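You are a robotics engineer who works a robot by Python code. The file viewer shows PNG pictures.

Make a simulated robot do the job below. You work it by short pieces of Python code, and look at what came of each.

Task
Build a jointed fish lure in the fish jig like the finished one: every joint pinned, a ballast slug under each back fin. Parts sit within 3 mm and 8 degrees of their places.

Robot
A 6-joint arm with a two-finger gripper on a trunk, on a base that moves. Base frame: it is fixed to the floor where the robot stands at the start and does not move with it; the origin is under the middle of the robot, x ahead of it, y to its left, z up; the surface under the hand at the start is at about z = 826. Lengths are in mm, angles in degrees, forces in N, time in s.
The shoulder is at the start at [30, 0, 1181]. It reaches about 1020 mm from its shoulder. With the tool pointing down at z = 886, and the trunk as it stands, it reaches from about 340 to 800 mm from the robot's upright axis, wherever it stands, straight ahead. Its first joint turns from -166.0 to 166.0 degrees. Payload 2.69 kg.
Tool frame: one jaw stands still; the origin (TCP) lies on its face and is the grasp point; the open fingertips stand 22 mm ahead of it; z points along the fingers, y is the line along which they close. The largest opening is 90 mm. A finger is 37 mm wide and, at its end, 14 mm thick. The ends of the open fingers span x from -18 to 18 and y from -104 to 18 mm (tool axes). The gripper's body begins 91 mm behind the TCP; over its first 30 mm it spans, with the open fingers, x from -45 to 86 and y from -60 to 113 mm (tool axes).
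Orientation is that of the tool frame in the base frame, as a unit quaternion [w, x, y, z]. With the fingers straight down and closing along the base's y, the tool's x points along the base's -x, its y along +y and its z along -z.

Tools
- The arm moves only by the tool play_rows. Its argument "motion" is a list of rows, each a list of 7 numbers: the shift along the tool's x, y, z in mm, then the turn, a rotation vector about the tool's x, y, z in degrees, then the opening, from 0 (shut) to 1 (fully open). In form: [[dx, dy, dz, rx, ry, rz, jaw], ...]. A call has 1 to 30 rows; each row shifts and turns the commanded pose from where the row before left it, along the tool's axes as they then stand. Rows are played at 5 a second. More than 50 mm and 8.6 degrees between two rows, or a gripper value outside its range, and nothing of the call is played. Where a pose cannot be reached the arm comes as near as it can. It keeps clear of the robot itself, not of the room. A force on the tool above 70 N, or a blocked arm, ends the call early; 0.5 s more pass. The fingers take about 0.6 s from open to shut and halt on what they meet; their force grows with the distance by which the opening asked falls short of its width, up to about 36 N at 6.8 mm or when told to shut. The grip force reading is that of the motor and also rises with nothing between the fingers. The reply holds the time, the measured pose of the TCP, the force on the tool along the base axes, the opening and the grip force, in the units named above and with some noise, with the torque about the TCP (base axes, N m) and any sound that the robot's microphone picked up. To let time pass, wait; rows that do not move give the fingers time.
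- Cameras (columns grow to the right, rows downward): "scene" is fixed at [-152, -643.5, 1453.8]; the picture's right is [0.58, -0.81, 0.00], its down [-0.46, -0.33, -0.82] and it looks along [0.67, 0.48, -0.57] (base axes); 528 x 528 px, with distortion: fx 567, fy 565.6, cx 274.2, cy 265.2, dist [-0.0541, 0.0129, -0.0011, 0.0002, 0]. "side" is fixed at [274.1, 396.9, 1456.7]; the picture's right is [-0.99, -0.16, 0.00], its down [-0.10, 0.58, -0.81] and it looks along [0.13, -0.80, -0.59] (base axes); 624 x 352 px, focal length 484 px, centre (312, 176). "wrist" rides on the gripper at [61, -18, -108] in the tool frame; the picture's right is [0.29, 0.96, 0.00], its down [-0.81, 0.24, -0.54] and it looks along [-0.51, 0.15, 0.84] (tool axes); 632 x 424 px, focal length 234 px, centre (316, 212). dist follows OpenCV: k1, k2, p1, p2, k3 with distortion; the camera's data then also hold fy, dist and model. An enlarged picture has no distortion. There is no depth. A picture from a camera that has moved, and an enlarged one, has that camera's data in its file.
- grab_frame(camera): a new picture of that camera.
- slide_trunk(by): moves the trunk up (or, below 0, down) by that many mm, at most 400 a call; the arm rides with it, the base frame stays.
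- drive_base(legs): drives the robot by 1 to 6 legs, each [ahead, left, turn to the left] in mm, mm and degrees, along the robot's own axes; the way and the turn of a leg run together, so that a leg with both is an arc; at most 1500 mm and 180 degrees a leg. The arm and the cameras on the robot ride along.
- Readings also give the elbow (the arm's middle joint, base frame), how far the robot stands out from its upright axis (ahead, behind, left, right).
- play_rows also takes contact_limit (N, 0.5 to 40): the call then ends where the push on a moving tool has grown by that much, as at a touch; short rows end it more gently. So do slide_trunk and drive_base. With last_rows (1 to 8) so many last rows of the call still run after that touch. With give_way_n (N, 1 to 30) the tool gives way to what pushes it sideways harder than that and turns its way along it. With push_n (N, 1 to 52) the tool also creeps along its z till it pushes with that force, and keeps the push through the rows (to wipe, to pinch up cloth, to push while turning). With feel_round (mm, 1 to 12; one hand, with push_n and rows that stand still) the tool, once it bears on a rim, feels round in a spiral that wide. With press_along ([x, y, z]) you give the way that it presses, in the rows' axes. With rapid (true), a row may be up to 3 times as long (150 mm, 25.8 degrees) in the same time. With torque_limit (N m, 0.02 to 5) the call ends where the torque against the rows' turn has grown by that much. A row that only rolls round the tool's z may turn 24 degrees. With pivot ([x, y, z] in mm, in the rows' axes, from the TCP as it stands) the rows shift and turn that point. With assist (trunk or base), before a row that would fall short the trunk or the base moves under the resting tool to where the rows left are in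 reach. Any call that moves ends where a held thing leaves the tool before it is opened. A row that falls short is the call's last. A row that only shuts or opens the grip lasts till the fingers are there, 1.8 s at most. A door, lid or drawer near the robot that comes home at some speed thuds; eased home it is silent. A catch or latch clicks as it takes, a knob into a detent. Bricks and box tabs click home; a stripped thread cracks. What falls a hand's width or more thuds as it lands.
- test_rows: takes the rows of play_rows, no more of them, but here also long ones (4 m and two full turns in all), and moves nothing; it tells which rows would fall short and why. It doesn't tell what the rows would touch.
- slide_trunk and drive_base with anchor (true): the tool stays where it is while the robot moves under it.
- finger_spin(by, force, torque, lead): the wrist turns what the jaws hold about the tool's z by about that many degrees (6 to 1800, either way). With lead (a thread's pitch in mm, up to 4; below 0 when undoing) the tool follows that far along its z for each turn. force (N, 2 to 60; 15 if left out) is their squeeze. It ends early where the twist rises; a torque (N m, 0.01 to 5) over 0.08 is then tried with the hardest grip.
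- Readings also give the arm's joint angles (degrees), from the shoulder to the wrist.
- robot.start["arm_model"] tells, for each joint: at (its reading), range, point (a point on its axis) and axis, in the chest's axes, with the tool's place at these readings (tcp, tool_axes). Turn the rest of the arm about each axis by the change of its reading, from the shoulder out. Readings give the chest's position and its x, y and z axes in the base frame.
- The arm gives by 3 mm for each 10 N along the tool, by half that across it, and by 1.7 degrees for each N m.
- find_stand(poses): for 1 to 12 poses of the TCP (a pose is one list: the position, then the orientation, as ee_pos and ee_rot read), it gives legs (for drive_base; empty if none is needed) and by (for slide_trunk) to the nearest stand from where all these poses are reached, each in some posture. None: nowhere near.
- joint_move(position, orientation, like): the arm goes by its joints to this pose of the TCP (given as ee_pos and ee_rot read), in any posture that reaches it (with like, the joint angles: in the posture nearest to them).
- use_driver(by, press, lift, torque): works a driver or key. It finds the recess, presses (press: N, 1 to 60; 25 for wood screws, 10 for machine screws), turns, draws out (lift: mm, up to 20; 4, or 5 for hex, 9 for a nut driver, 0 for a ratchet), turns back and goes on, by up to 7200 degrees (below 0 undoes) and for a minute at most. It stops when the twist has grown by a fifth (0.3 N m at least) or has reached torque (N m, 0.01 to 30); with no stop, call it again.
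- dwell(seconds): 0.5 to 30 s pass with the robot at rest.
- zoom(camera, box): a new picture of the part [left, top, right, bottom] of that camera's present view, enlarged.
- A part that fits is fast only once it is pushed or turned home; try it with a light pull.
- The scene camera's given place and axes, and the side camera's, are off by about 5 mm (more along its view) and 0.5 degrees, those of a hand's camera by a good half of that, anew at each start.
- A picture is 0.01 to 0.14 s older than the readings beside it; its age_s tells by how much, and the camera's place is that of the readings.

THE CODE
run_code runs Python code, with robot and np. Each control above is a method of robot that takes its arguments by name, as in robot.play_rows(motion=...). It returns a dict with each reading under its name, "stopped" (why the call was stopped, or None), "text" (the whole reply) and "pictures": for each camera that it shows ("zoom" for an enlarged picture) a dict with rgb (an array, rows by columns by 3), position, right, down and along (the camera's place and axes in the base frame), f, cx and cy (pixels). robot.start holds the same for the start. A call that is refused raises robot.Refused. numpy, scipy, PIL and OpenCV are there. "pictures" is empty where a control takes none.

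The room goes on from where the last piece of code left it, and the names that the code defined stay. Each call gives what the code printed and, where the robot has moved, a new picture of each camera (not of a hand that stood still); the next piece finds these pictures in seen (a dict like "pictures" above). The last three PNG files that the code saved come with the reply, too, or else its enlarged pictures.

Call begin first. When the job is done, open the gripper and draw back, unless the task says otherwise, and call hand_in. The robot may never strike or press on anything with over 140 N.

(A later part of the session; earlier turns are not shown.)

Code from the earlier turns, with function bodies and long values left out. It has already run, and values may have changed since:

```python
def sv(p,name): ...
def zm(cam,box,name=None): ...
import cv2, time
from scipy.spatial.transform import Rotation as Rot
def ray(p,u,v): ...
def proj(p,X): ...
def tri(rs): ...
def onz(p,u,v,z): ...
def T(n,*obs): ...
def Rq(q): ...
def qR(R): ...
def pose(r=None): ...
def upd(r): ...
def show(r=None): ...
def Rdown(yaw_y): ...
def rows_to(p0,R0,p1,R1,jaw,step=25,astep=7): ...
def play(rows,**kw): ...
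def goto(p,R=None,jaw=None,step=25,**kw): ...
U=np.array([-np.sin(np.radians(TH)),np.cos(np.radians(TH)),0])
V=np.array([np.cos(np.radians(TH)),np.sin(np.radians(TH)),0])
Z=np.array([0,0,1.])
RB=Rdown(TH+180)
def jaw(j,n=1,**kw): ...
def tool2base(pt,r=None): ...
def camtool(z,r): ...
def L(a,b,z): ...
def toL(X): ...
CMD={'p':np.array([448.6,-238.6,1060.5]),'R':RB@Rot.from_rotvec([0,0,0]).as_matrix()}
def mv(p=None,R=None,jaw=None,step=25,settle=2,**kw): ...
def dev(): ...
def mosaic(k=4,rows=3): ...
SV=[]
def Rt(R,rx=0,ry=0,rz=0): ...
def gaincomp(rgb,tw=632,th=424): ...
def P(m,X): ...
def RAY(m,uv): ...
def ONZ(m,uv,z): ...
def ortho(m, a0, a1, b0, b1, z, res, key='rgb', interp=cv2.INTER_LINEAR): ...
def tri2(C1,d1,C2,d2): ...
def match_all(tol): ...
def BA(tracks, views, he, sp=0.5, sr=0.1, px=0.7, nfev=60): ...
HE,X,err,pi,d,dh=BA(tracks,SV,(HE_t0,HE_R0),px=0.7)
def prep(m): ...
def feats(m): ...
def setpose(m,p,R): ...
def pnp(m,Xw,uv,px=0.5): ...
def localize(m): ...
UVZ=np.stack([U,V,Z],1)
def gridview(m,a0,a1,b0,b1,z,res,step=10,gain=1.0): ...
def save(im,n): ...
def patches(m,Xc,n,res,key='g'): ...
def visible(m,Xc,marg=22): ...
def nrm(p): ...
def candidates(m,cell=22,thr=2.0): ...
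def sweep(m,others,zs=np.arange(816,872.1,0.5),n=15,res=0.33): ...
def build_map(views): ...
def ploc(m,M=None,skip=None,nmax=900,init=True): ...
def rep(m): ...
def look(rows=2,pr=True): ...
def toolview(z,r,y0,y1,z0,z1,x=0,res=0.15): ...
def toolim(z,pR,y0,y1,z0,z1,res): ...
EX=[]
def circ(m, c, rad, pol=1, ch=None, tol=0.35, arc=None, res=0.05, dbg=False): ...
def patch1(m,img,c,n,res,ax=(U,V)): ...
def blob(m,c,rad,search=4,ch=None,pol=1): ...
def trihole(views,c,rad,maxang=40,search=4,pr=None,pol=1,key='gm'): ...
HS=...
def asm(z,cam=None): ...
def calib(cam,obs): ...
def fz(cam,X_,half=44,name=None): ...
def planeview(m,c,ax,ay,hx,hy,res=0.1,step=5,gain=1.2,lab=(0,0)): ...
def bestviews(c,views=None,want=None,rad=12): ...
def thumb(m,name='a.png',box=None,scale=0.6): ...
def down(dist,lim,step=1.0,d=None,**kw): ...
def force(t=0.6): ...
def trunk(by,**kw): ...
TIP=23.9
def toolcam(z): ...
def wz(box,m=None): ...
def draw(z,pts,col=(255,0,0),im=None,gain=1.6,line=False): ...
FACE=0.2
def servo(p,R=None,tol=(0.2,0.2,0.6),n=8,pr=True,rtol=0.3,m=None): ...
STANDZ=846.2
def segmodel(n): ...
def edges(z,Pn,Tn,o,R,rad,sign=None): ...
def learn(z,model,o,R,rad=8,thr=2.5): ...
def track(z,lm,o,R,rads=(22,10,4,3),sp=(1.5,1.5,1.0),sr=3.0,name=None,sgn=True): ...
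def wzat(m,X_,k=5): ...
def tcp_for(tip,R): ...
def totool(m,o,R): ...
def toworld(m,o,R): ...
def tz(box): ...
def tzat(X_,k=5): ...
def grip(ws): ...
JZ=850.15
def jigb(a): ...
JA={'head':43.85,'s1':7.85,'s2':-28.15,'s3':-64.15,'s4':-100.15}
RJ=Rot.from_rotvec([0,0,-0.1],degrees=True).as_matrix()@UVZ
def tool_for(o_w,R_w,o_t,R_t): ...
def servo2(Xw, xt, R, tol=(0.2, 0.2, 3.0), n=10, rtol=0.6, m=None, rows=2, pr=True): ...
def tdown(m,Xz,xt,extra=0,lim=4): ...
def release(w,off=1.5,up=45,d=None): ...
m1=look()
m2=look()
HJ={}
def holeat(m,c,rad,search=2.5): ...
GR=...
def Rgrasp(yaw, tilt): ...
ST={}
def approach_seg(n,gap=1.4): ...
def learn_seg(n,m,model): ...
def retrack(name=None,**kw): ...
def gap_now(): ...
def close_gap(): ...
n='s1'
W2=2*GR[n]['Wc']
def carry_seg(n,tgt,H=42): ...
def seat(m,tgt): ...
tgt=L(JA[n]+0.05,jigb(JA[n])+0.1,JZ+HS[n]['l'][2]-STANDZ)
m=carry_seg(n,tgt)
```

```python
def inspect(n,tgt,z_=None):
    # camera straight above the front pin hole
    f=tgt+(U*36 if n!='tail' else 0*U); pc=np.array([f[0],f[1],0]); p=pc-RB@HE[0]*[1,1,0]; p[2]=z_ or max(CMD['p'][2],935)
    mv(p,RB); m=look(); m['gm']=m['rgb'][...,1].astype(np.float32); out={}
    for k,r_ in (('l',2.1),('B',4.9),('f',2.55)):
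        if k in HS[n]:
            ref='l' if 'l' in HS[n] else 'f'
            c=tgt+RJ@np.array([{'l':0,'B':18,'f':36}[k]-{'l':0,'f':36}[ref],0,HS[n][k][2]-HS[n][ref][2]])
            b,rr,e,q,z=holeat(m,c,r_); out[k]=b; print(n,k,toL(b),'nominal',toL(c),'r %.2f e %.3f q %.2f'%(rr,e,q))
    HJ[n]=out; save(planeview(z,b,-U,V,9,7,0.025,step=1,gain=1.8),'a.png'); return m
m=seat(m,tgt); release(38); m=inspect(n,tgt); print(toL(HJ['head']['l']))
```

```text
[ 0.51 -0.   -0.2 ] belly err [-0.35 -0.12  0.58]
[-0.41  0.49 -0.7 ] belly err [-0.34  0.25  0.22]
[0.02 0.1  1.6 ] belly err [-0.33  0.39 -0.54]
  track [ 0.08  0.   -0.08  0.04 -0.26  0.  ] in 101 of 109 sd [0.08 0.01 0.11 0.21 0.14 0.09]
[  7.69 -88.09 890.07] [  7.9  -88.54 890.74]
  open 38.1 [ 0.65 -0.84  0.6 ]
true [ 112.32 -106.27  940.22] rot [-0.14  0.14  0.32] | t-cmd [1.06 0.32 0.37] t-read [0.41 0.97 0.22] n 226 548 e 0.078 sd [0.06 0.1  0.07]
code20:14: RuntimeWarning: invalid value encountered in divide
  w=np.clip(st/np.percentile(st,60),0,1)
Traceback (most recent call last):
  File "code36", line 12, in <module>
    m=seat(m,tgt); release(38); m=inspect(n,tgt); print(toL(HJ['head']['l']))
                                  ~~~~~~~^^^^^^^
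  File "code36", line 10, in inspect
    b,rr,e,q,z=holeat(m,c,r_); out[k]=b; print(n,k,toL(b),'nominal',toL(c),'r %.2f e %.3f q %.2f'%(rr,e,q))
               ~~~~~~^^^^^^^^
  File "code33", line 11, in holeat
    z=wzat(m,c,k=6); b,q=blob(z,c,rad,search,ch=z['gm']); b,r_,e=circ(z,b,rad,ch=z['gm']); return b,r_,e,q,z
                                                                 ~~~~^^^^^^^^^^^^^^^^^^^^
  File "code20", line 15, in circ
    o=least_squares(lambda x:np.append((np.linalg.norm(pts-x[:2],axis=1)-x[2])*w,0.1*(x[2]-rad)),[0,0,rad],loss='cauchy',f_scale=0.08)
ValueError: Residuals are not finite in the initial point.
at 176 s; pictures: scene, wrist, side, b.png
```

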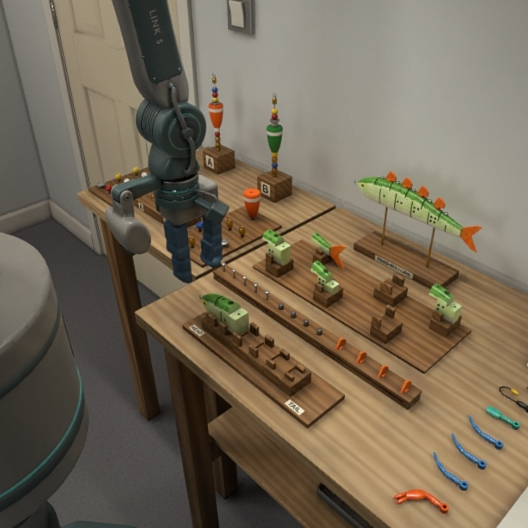

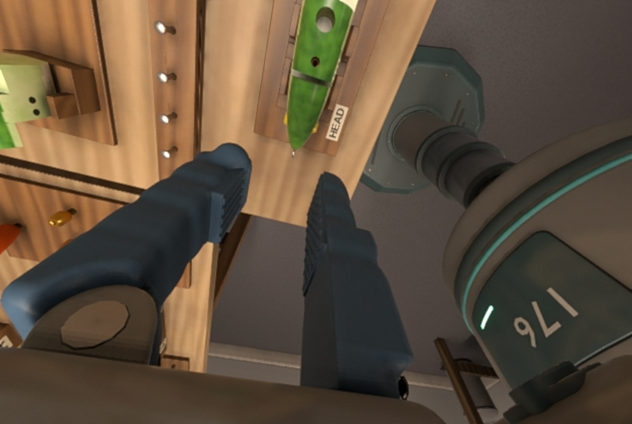

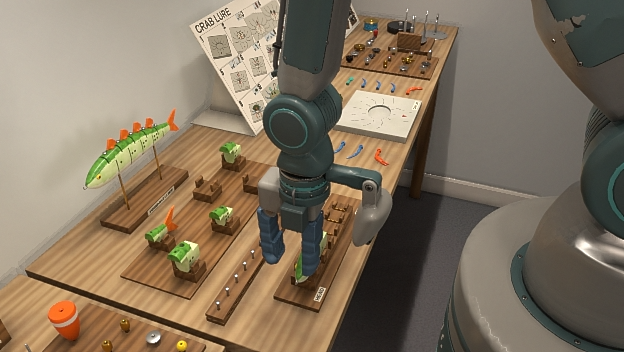

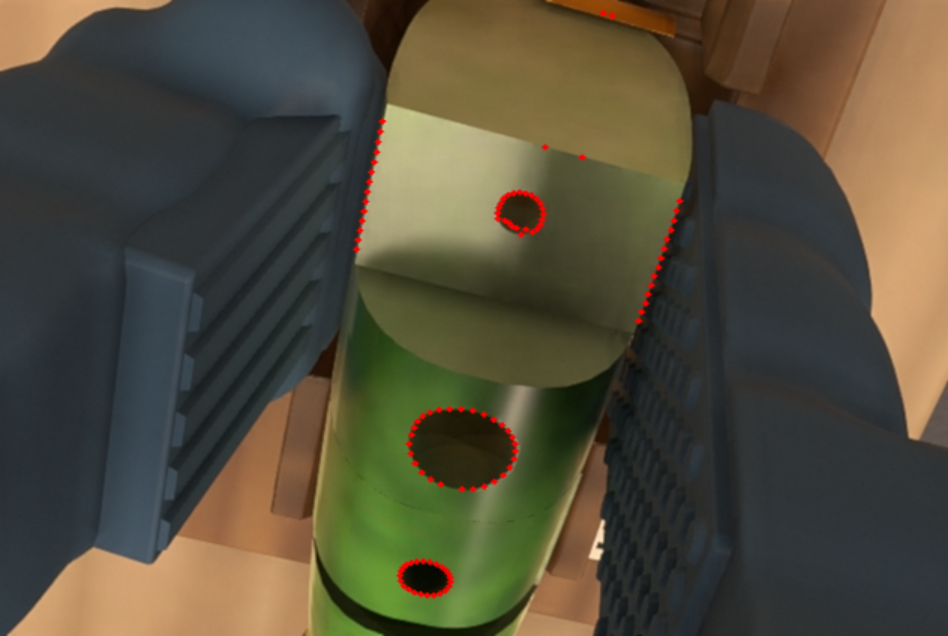

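```python
def nomhole(n,tgt,k):
    ref='l' if 'l' in HS[n] else 'f'
    return tgt+RJ@np.array([{'l':0,'B':18,'f':36}[k]-{'l':0,'f':36}[ref],0,HS[n][k][2]-HS[n][ref][2]])
def inspect(n,tgt,z_=940):
    out={}
    def at(f):
        p=f-RB@HE[0]; p[2]=z_; mv(p,RB); return look()
    if 'l' in HS[n]:
        m=at(tgt+U*6)
        for k,r_ in (('l',2.1),('B',4.9)):
            c=nomhole(n,tgt,k); b,rr,e,q,z=holeat(m,c,r_); out[k]=b; print(n,k,toL(b),'nominal',toL(c),'r %.2f e %.3f q %.2f'%(rr,e,q))
    c=nomhole(n,tgt,'f'); m=at(c); b,rr,e,q,z=holeat(m,c,2.55); out['f']=b; print(n,'f',toL(b),'nominal',toL(c),'r %.2f e %.3f q %.2f'%(rr,e,q),'cam',toL(m['C']))
    HJ[n]=out; save(planeview(z,b,-U,V,9,7,0.025,step=1,gain=1.8),'a.png'); return m
m=inspect(n,tgt); print(toL(HJ['head']['l']))
```

```text
true [  82.06 -105.61  940.98] rot [-0.07 -0.04  0.22] | t-cmd [0.8  0.98 0.98] t-read [ 1.03 -0.52  1.28] n 187 610 e 0.095 sd [0.08 0.15 0.07]
s1 l [  7.34 -87.86 890.74] nominal [  7.9  -88.54 890.74] r 2.14 e 0.001 q 0.95
s1 B [ 25.37 -87.95 903.09] nominal [ 25.9  -88.51 903.09] r 4.81 e 0.011 q 0.79
true [ 112.09 -104.19  941.5 ] rot [-0.14  0.12  0.23] | t-cmd [0.83 2.33 1.5 ] t-read [ 1.29 -0.04 -0.1 ] n 230 566 e 0.081 sd [0.06 0.1  0.07]
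s1 f [ 43.58 -87.74 900.94] nominal [ 43.9  -88.48 900.94] r 2.38 e 0.027 q 0.91 cam [  44.88  -86.14 1051.18]
[ 44.1  -88.15 887.17]
at 178 s; pictures: scene, wrist, side, a.png
```

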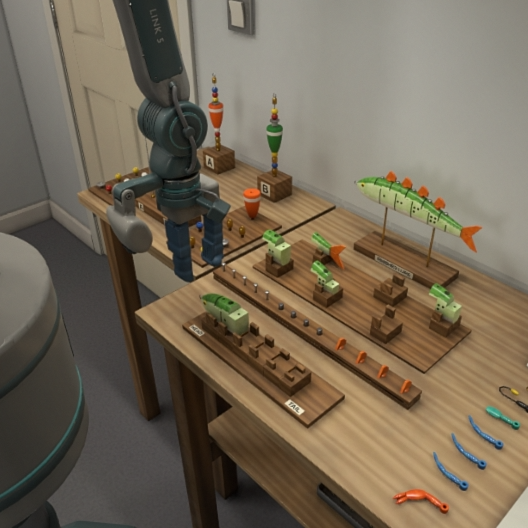

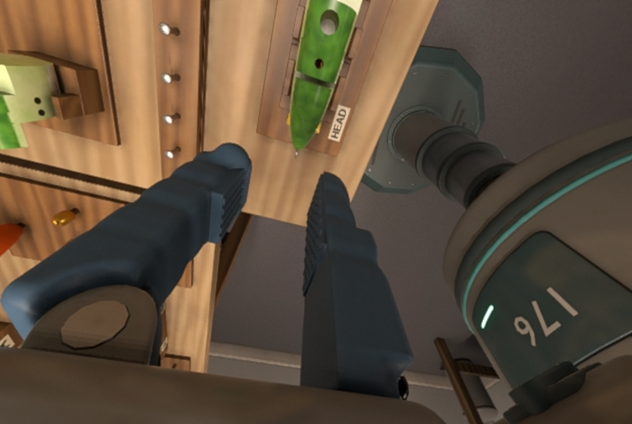

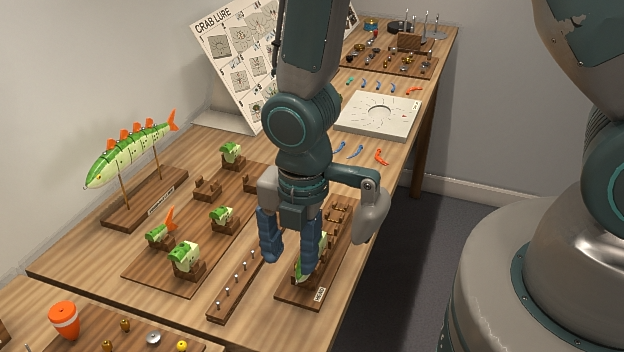

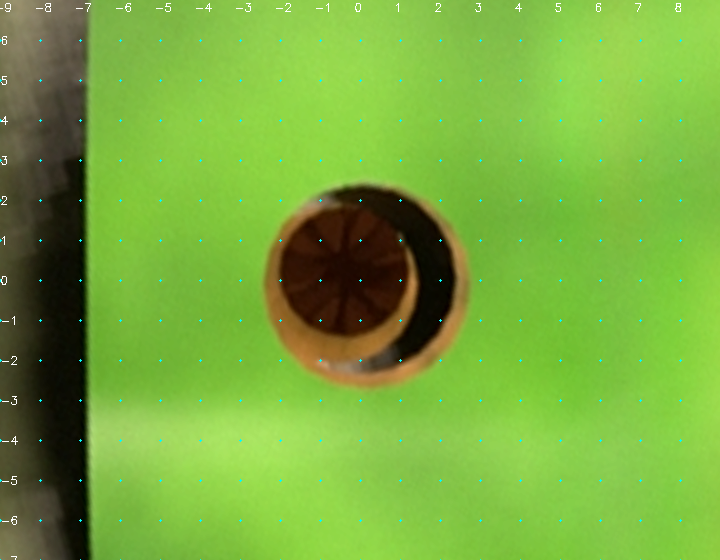

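```python
n='s2'; m=approach_seg(n); learn_seg(n,m,segmodel(n)); close_gap()
W2=2*GR[n]['Wc']; grip([W2+7,W2+3,W2-0.5,W2-4.3]); retrack('b.png'); print(gap_now(),force())
```

```text
servo 0 err [-0.1  -3.36 -0.69] rot [ 0.24  0.13 -0.23] n 315
  servo 1 err [-0.08  0.39 -0.39] rot [ 0.15  0.09 -0.22] n 322
true [114.13  91.11 892.37] rot [-0.16 -0.06  0.23] | t-cmd [-0.34  2.66  1.27] t-read [1.2  0.04 1.07] n 320 835 e 0.092 sd [0.03 0.05 0.03]
F [ 0.45 -0.8  -1.1 ] tip above floor 22.27
hole off [ 0.03 -0.14  0.  ] r 2.14 e 0.003
  gap 1.68 tip above floor 22.27
  track [-0.94 -1.    0.4   0.12 -0.01 -0.01] in 112 of 121 sd [0.04 0.02 0.07 0.2  0.06 0.11]
  gap 0.68 tip above floor 21.90
  track [ 0.03 -0.01  0.01  0.    0.01  0.02] in 112 of 121 sd [0.04 0.02 0.07 0.19 0.06 0.11]
  gap 0.68 tip above floor 21.89
  track [ 0.44 -0.27  0.26 -0.03 -0.01  0.07] in 105 of 121 sd [0.04 0.02 0.07 0.2  0.06 0.12]
  gap 0.42 tip above floor 21.63
  grip w 26.7 g 19.9 F [-0.16 -0.27  0.1 ]
  track [ 0.16 -0.38 -0.17  0.09 -0.11 -0.15] in 100 of 121 sd [0.04 0.02 0.08 0.27 0.06 0.15]
0.05303914435039553 [0.  0.  1.2]
at 192 s; pictures: scene, wrist, side, a.png, b.png
```

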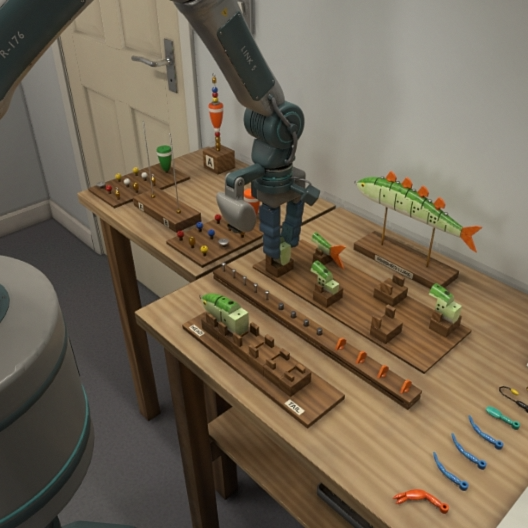

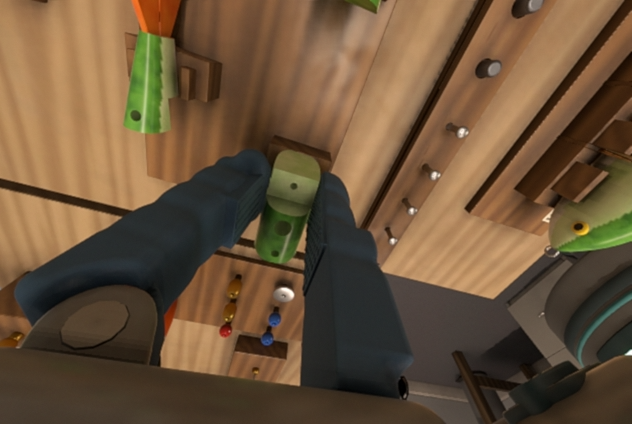

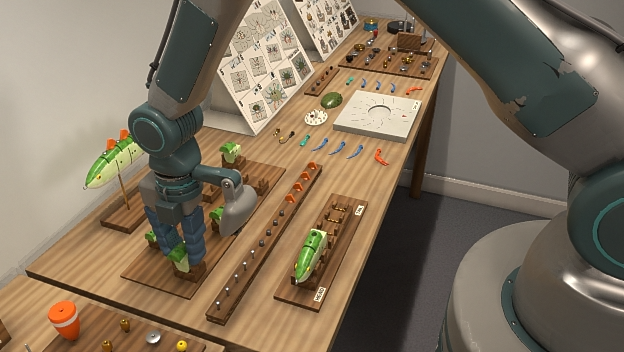

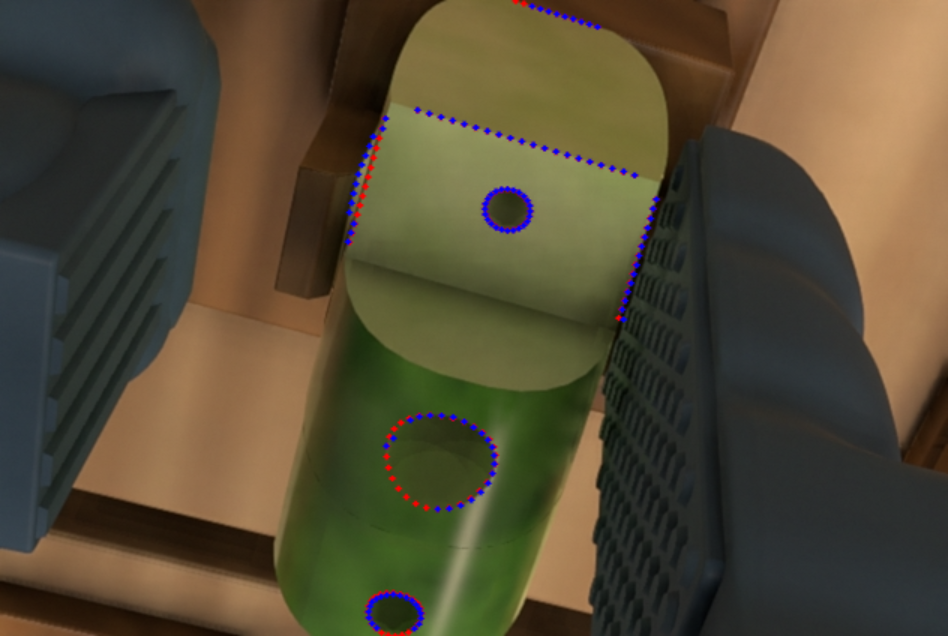

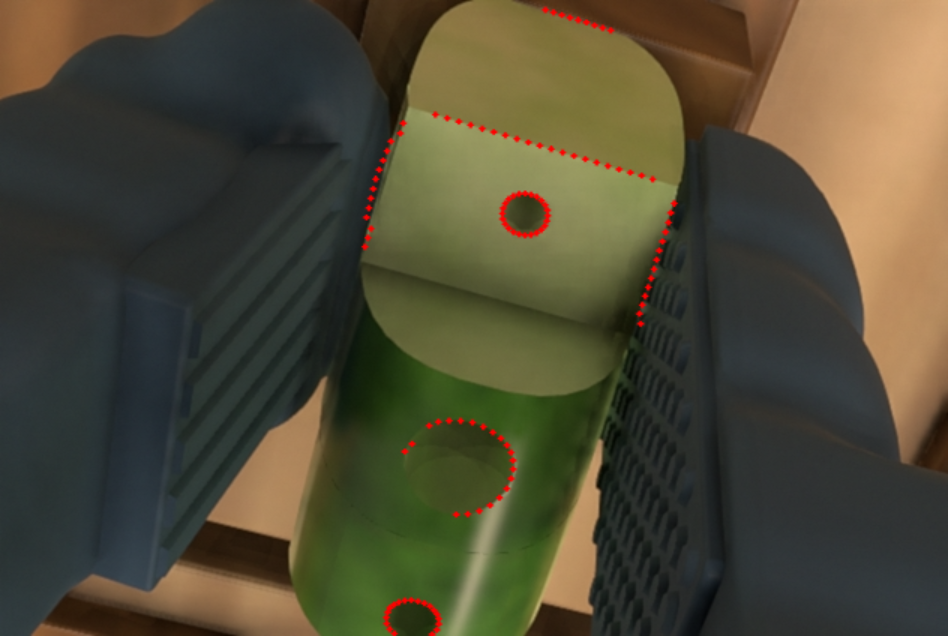

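```python
def look(rows=2,pr=True):
    m=ploc(prep(mosaic(rows=rows)))
    if pr: rep(m)
    if m['nin']>50:
        CMD['p']=m['p'].copy(); CMD['R']=CMD['R']@Rot.from_rotvec(0.5*Rot.from_matrix(CMD['R'].T@m['R']).as_rotvec()).as_matrix()
    return m
tgt=L(JA[n]-0.1,jigb(JA[n])+0.15,JZ+HS[n]['l'][2]-STANDZ)
m=carry_seg(n,tgt); thumb(m)
```

```text
track [ 0.02  0.01 -0.   -0.16 -0.17 -0.09] in 104 of 121 sd [0.04 0.02 0.07 0.25 0.06 0.14]
tool [ -19.31 -102.12  895.83] [-0.19  0.23 -1.1 ]
  track [ 0.01 -0.01  0.01  0.1   0.01  0.04] in 99 of 121 sd [0.05 0.02 0.08 0.23 0.06 0.14]
  servo 0 err [-0.34 -2.94 -0.29] rot [-0.01 -0.02 -0.35] n 362
  servo 1 err [-0.4  -0.05 -0.51] rot [ 0.01  0.06 -0.35] n 343
  servo 2 err [-0.39 -0.16 -0.39] rot [ 0.03  0.05 -0.34] n 344
  servo 3 err [-0.27  0.88 -0.03] rot [ 0.04  0.09 -0.35] n 333
  servo 4 err [ 0.46 -0.3  -0.59] rot [ 0.02  0.05 -0.34] n 346
  servo 5 err [-0.26  0.13 -0.19] rot [ 0.04  0.06 -0.33] n 343
true [ -19.57 -102.37  904.85] rot [0.03 0.05 0.01] | t-cmd [-0.53 -0.16  0.82] t-read [0.7  0.14 0.45] n 276 721 e 0.067 sd [0.06 0.07 0.05]
[0.63 1.1  0.3 ] belly err [-0.32 -0.27  9.01]
at 205 s; pictures: scene, wrist, side, b.png, a.png
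```

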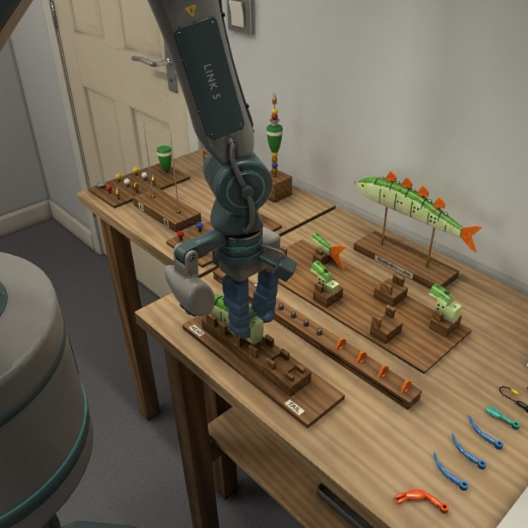

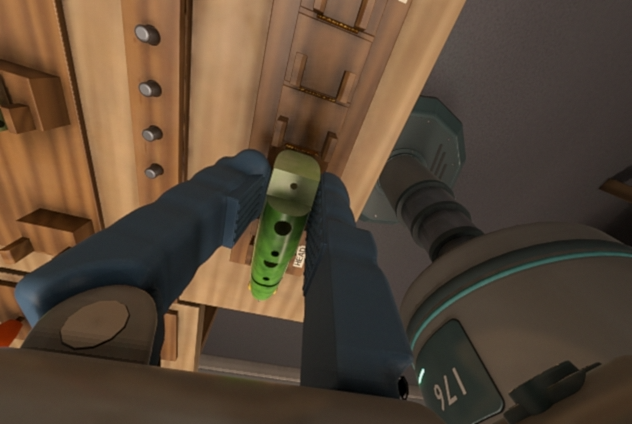

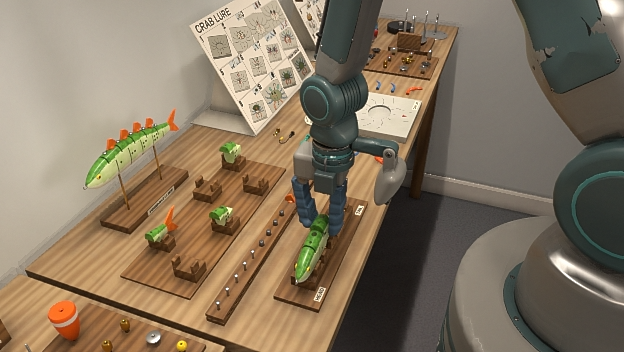

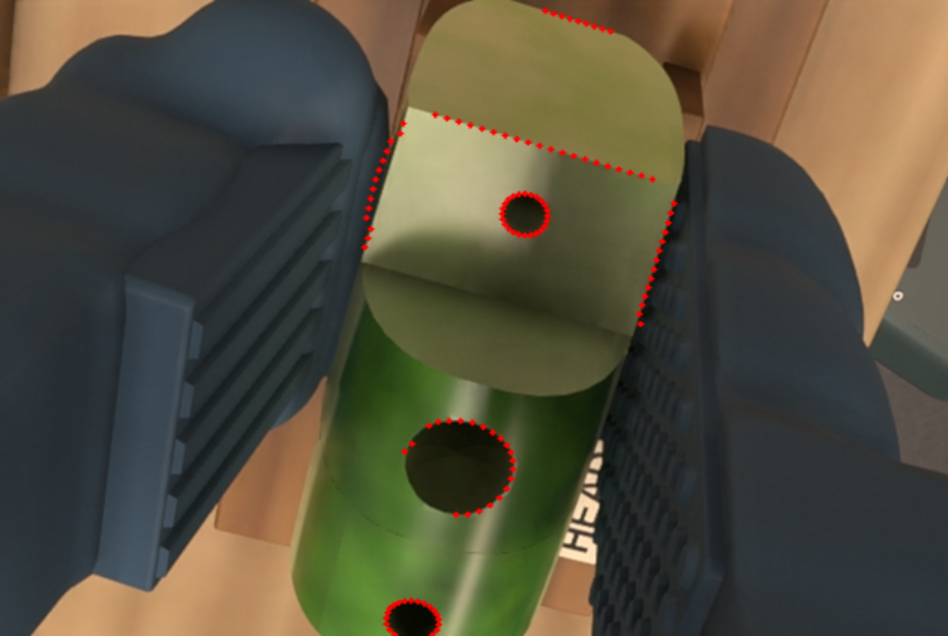

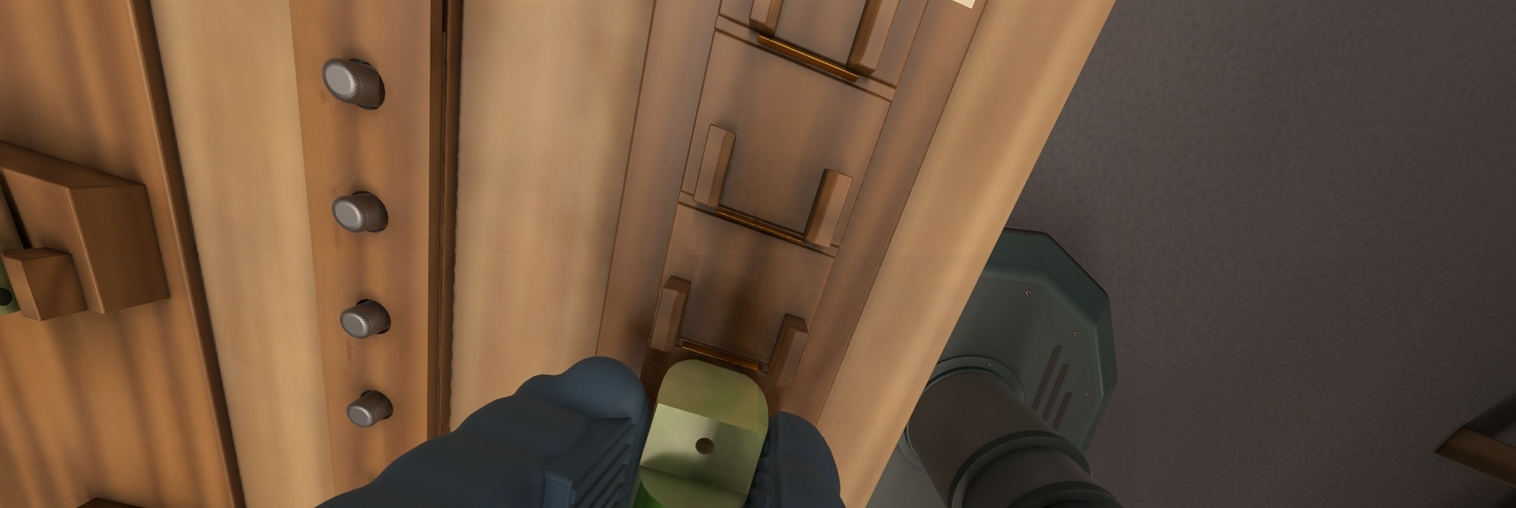

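```python
def seat(m,tgt):
    tdown(m,ST['Xb'][2],ST['xb'],extra=0.0)
    for i in range(2):
        F=force(); m=look(pr=False); e=(m['p']+m['R']@ST['xb']-ST['Xb'])@UVZ; print(F,'belly err',e)
        if F[2]>1.8 or e[2]<0.3: break
        trunk(-1)
    retrack('b.png'); print(toL(toworld(m,ST['o'],ST['Rs'])[0]),toL(tgt)); return m,e
m,e=seat(m,tgt)
if e[2]<1.0:
    release(38); m=inspect(n,tgt); print(toL(HJ['s1']['l']))
```

```text
STOP the force on the tool changed by as much as was asked; the commanded pose is now the measured one
[-0.18  0.14 -0.6 ] belly err [ 0.27  0.17 -0.44]
  track [ 0.19 -0.02 -0.32 -0.5  -1.25 -0.26] in 92 of 121 sd [0.05 0.02 0.09 0.28 0.07 0.16]
[-27.72 -88.48 886.42] [-28.25 -88.55 887.34]
  open 38.1 [-0.33 -0.65  1.4 ]
true [  43.3  -105.27  939.94] rot [-0.07 -0.01  0.04] | t-cmd [-1.8   1.33 -0.06] t-read [ 0.01 -0.24 -0.86] n 223 728 e 0.097 sd [0.08 0.19 0.08]
s2 l [-28.22 -87.93 887.34] nominal [-28.25 -88.55 887.34] r 2.14 e 0.004 q 0.96
s2 B [-10.18 -87.8  903.14] nominal [-10.25 -88.52 903.14] r 4.86 e 0.020 q 0.73
true [  75.67 -107.04  941.16] rot [ 0.03 -0.02  0.09] | t-cmd [ 0.56 -0.5   1.16] t-read [ 0.93  0.36 -0.44] n 185 626 e 0.095 sd [0.07 0.13 0.08]
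s2 f [  7.74 -87.69 904.55] nominal [  7.75 -88.49 904.55] r 2.56 e 0.015 q 0.83 cam [   8.25  -89.16 1050.74]
[  7.34 -87.86 890.74]
at 214 s; pictures: scene, wrist, side, b.png, a.png
```

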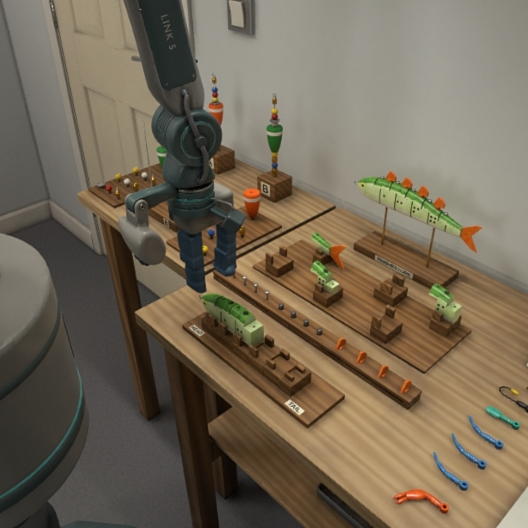

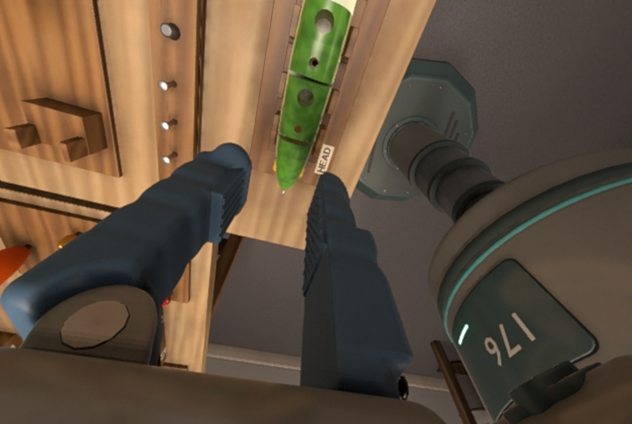

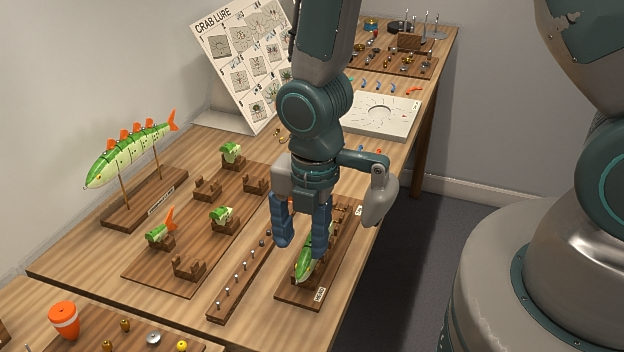

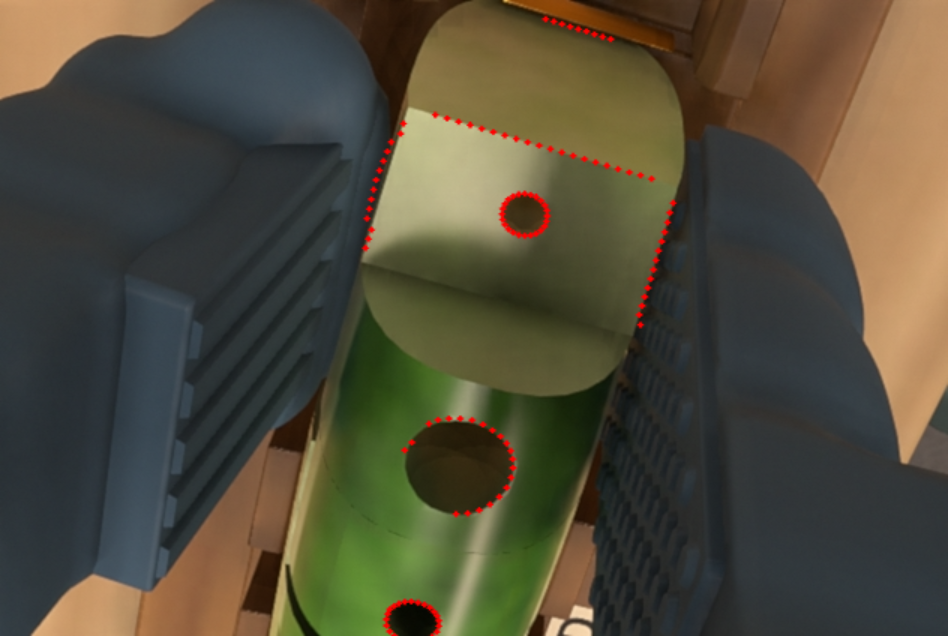

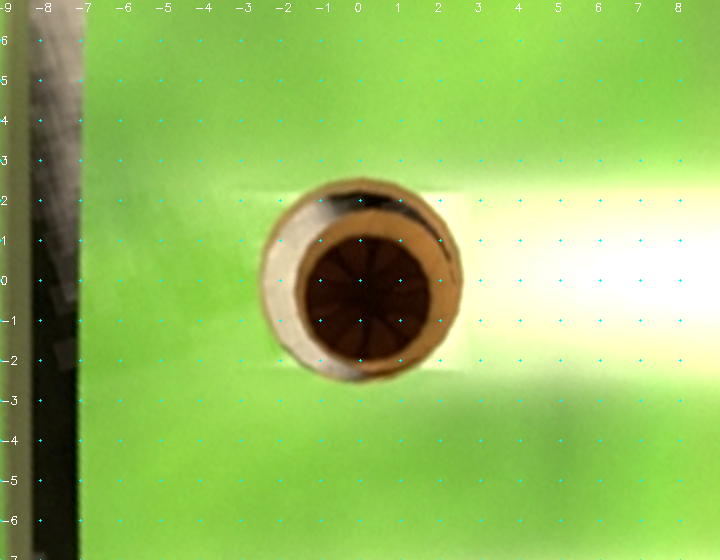

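```python
n='s3'
pp_=tcp_for(L(-200.5,177,865),Rgrasp(3.2,3))
print(robot.test_rows(motion=rows_to(CMD['p'],CMD['R'],pp_+Z*60,Rgrasp(3.2,3),0.45,step=50))['text'])
m=approach_seg(n); learn_seg(n,m,segmodel(n)); close_gap()
W2=2*GR[n]['Wc']+0.6; grip([W2+7,W2+3,W2-0.5,W2-4.3]); retrack('b.png'); print(gap_now(),force())
```

```text
every row is in reach
  servo 0 err [-1.42  2.11  0.48] rot [ 0.1  -0.05 -0.17] n 1
Traceback (most recent call last):
  File "code41", line 5, in <module>
    m=approach_seg(n); learn_seg(n,m,segmodel(n)); close_gap()
  File "code34", line 16, in approach_seg
    m=servo2(Xw+Z*45,xt,R,tol=(0.6,0.45,3))
  File "code31", line 8, in servo2
    if np.linalg.norm(e)>8 or m['nin']<25: raise RuntimeError('servo odd')
                                           ^^^^^^^^^^^^^^^^^^^^^^^^^^^^^^^
RuntimeError: servo odd
at 219 s; pictures: scene, wrist, side, 1107_zoom.png, 1108_zoom.png, 1109_zoom.png
```

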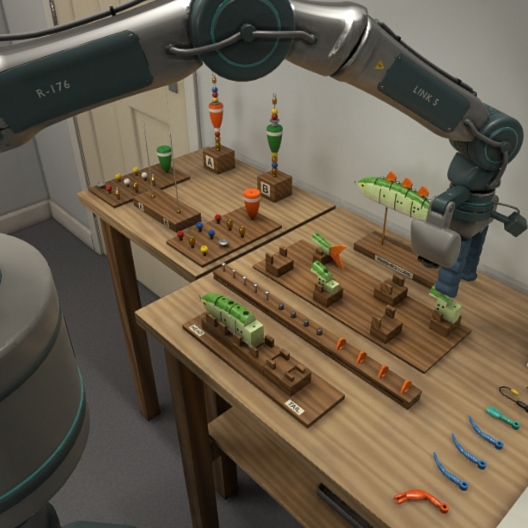

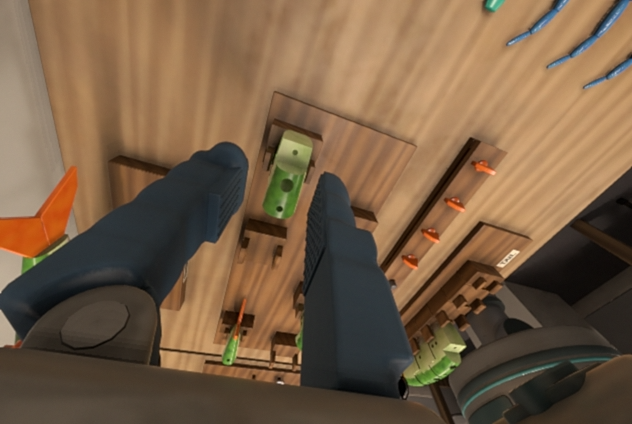

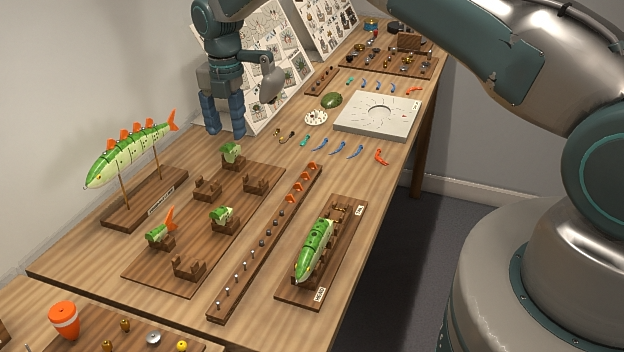

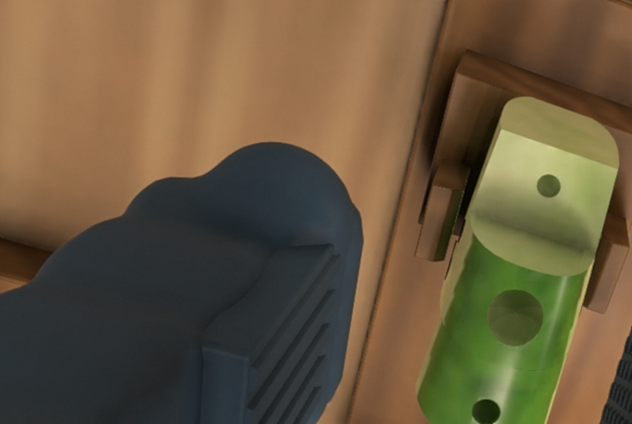

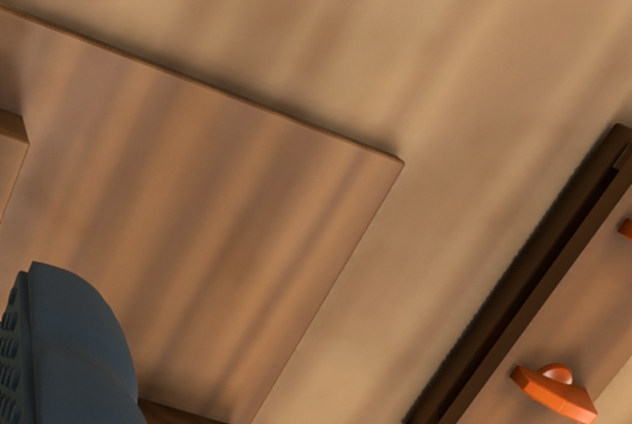

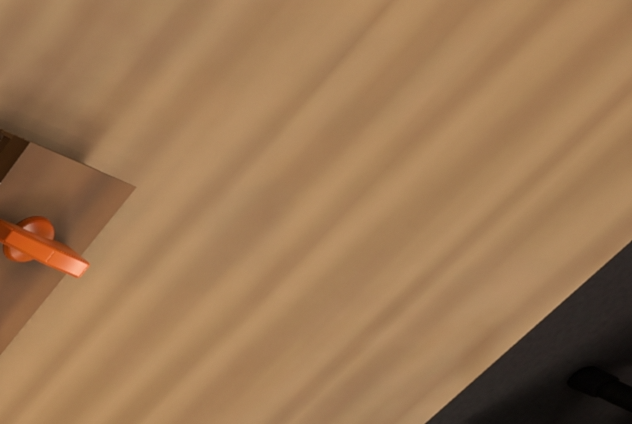

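```python
t=time.time()
for k,m in enumerate(EX):
    oth=sorted([o for o in SV+EX if o is not m],key=lambda o:np.linalg.norm(o['C']-m['C']))[:6]
    m['pts'],N=sweep(m,oth); print(k,N,len(m['pts']),round(time.time()-t))
PM=build_map(SV+EX); print(len(PM['X']))
m=look(rows=3)
for k,r_ in (('l',2.1),('B',4.9),('f',2.55)):
    b,rr,e,q,z=holeat(m,HS[n][k],r_); print(k,(b-HS[n][k])@UVZ,rr,e,q)
thumb(m,scale=0.4)
```

```text
0 1223 505 17
1 1386 519 33
2 1270 303 48
3 998 157 61
4 561 77 67
5 955 176 80
6 1266 192 95
6370
true [-198.45  176.31  932.94] rot [-0.04  0.07  0.19] | t-cmd [ 2.05 -1.97 -0.72] t-read [ 0.61 -0.12 -0.06] n 202 395 e 0.079 sd [0.08 0.08 0.1 ]
l [0.03 0.09 0.  ] 2.154528217316902 0.001497745712910508 0.8802986741065979
B [0.3  0.05 0.  ] 5.0279444299958636 0.05690619077328762 0.8026549816131592
f [0.15 0.14 0.  ] 2.660760676602395 0.05585299238485451 0.8734567761421204
at 219 s; pictures: a.png
```

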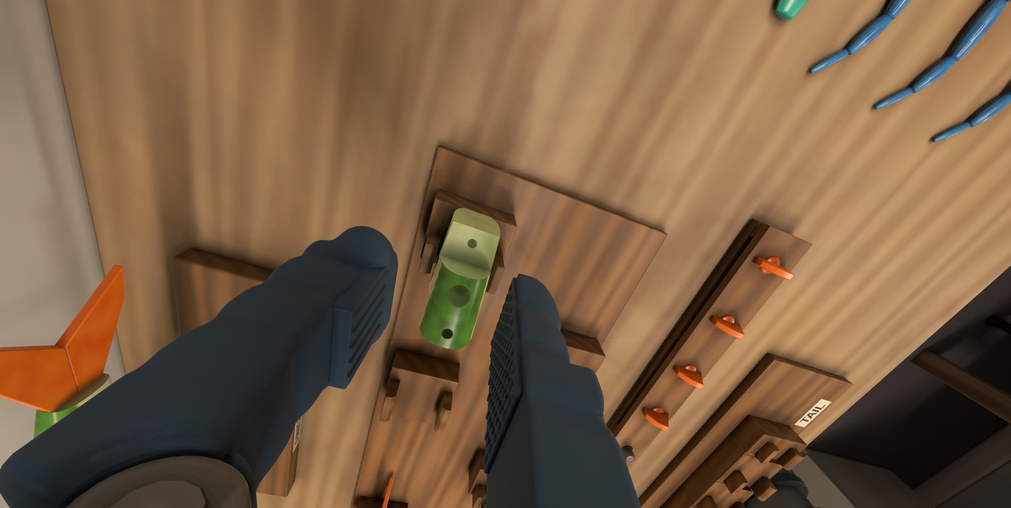

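```python
Xw=ST['cpt']+ST['yh']*1.4
m=servo2(Xw+Z*45,ST['xt'],ST['R'],tol=(0.6,0.45,3),m=m,rows=3)
tdown(m,Xw[2],ST['xt'],extra=-0.3); m=look(rows=3); print('F',force(),'tip above floor %.2f'%((m['p']+m['R']@[0,FACE,TIP])[2]-STANDZ))
learn_seg(n,m,segmodel(n)); close_gap()
W2=2*GR[n]['Wc']+0.6; grip([W2+7,W2+3,W2-0.5,W2-4.3]); retrack('b.png'); print(gap_now(),force())
```

```text
servo 0 err [-2.03  1.98  0.72] rot [ 0.04 -0.07 -0.19] n 202
  servo 1 err [-0.28 -0.31  0.54] rot [ 0.06 -0.05 -0.19] n 198
true [-200.07  178.84  890.08] rot [-0.04  0.01  0.07] | t-cmd [0.12 0.23 0.96] t-read [0.29 0.82 0.58] n 66 201 e 0.102 sd [0.15 0.16 0.16]
F [ 0.06 -0.73  0.2 ] tip above floor 20.02
hole off [-0.04  0.36  0.  ] r 2.09 e 0.028
  gap 1.28 tip above floor 20.02
  track [ 0.33 -0.94  1.01  0.14  0.04  0.06] in 92 of 110 sd [0.05 0.02 0.1  0.21 0.08 0.19]
  gap 0.33 tip above floor 19.04
  grip w 23.9 g 19.0 F [-0.37  0.69  2.4 ]
  track [-0.27 -0.3  -0.35  0.38 -0.14 -0.64] in 90 of 110 sd [0.06 0.03 0.1  0.27 0.08 0.24]
0.04211915025537999 [-1.04  0.41  0.9 ]
at 227 s; pictures: scene, wrist, side, a.png, b.png
```

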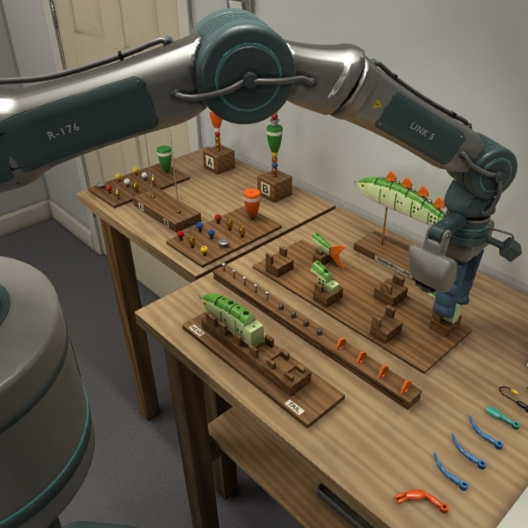

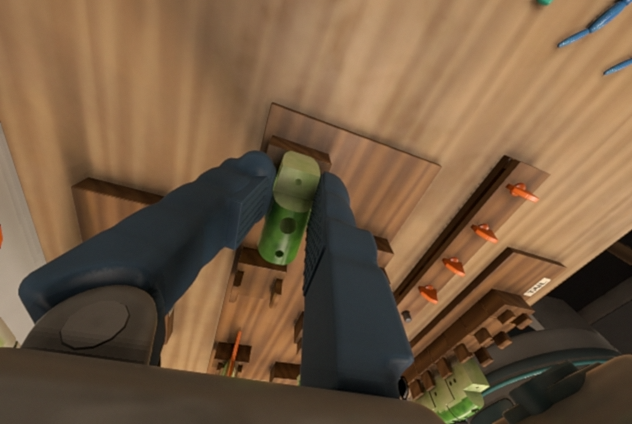

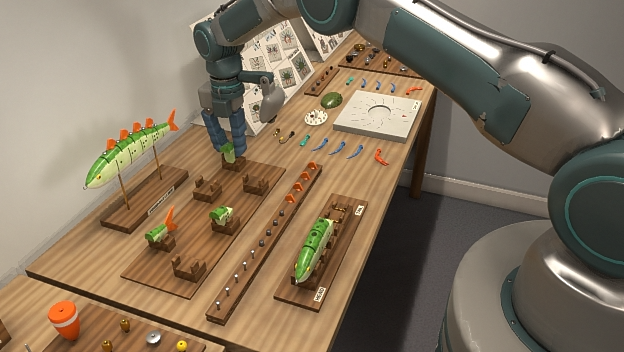

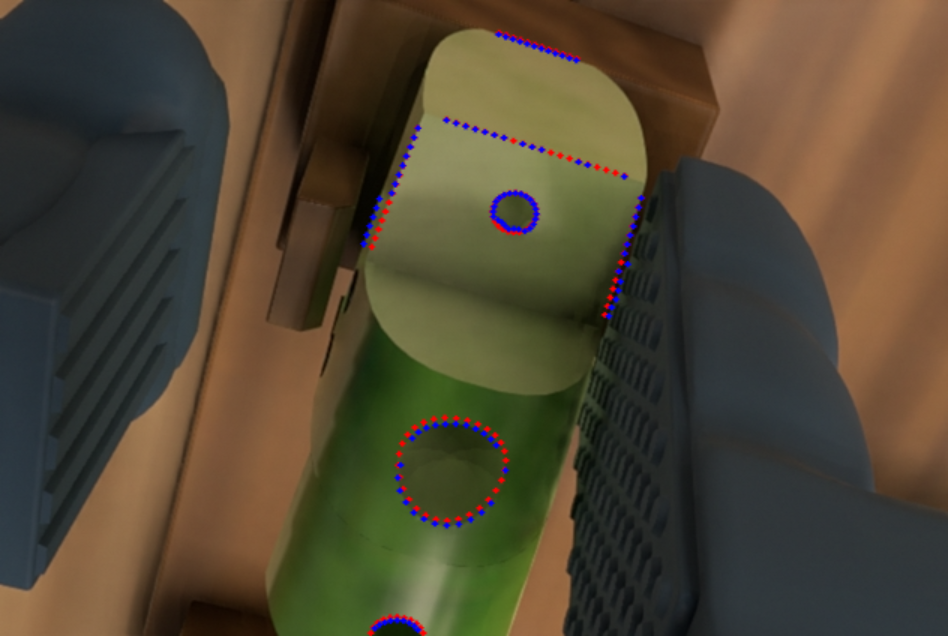

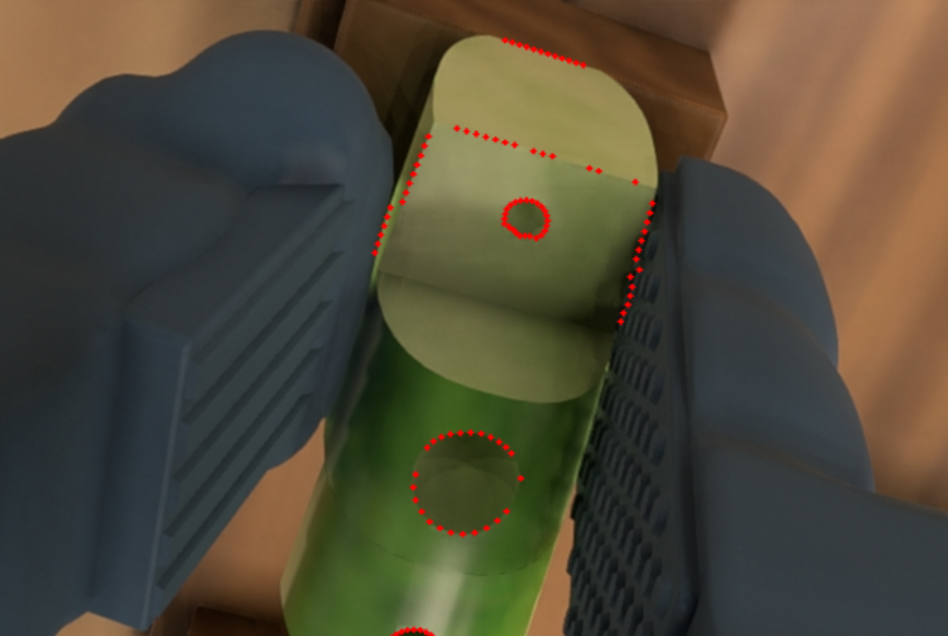

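```python
tgt=L(JA[n]-0.05,jigb(JA[n])+0.1,JZ+HS[n]['l'][2]-STANDZ)
m=carry_seg(n,tgt); thumb(m)
```

```text
track [ 0.06  0.   -0.04 -0.07  0.01 -0.01] in 81 of 110 sd [0.07 0.03 0.11 0.27 0.09 0.25]
tool [-54.75 -99.63 893.49] [-3.54  0.21 -2.5 ]
  track [-0.02  0.   -0.03 -0.1  -0.03 -0.11] in 84 of 110 sd [0.06 0.02 0.1  0.25 0.08 0.23]
  servo 0 err [0.67 0.48 1.76] rot [0.39 0.11 0.3 ] n 332
  servo 1 err [ 0.71 -0.04  2.31] rot [0.41 0.13 0.3 ] n 333
  servo 2 err [ 0.24 -0.18 -0.33] rot [0.4  0.13 0.3 ] n 333
true [-54.88 -99.05 901.22] rot [-0.01 -0.03 -0.02] | t-cmd [ 0.2   0.14 -0.67] t-read [0.66 1.87 0.52] n 291 765 e 0.047 sd [0.05 0.08 0.04]
[0.28 0.35 0.  ] belly err [-0.03  0.35  7.67]
at 239 s; pictures: scene, wrist, side, b.png, a.png
```

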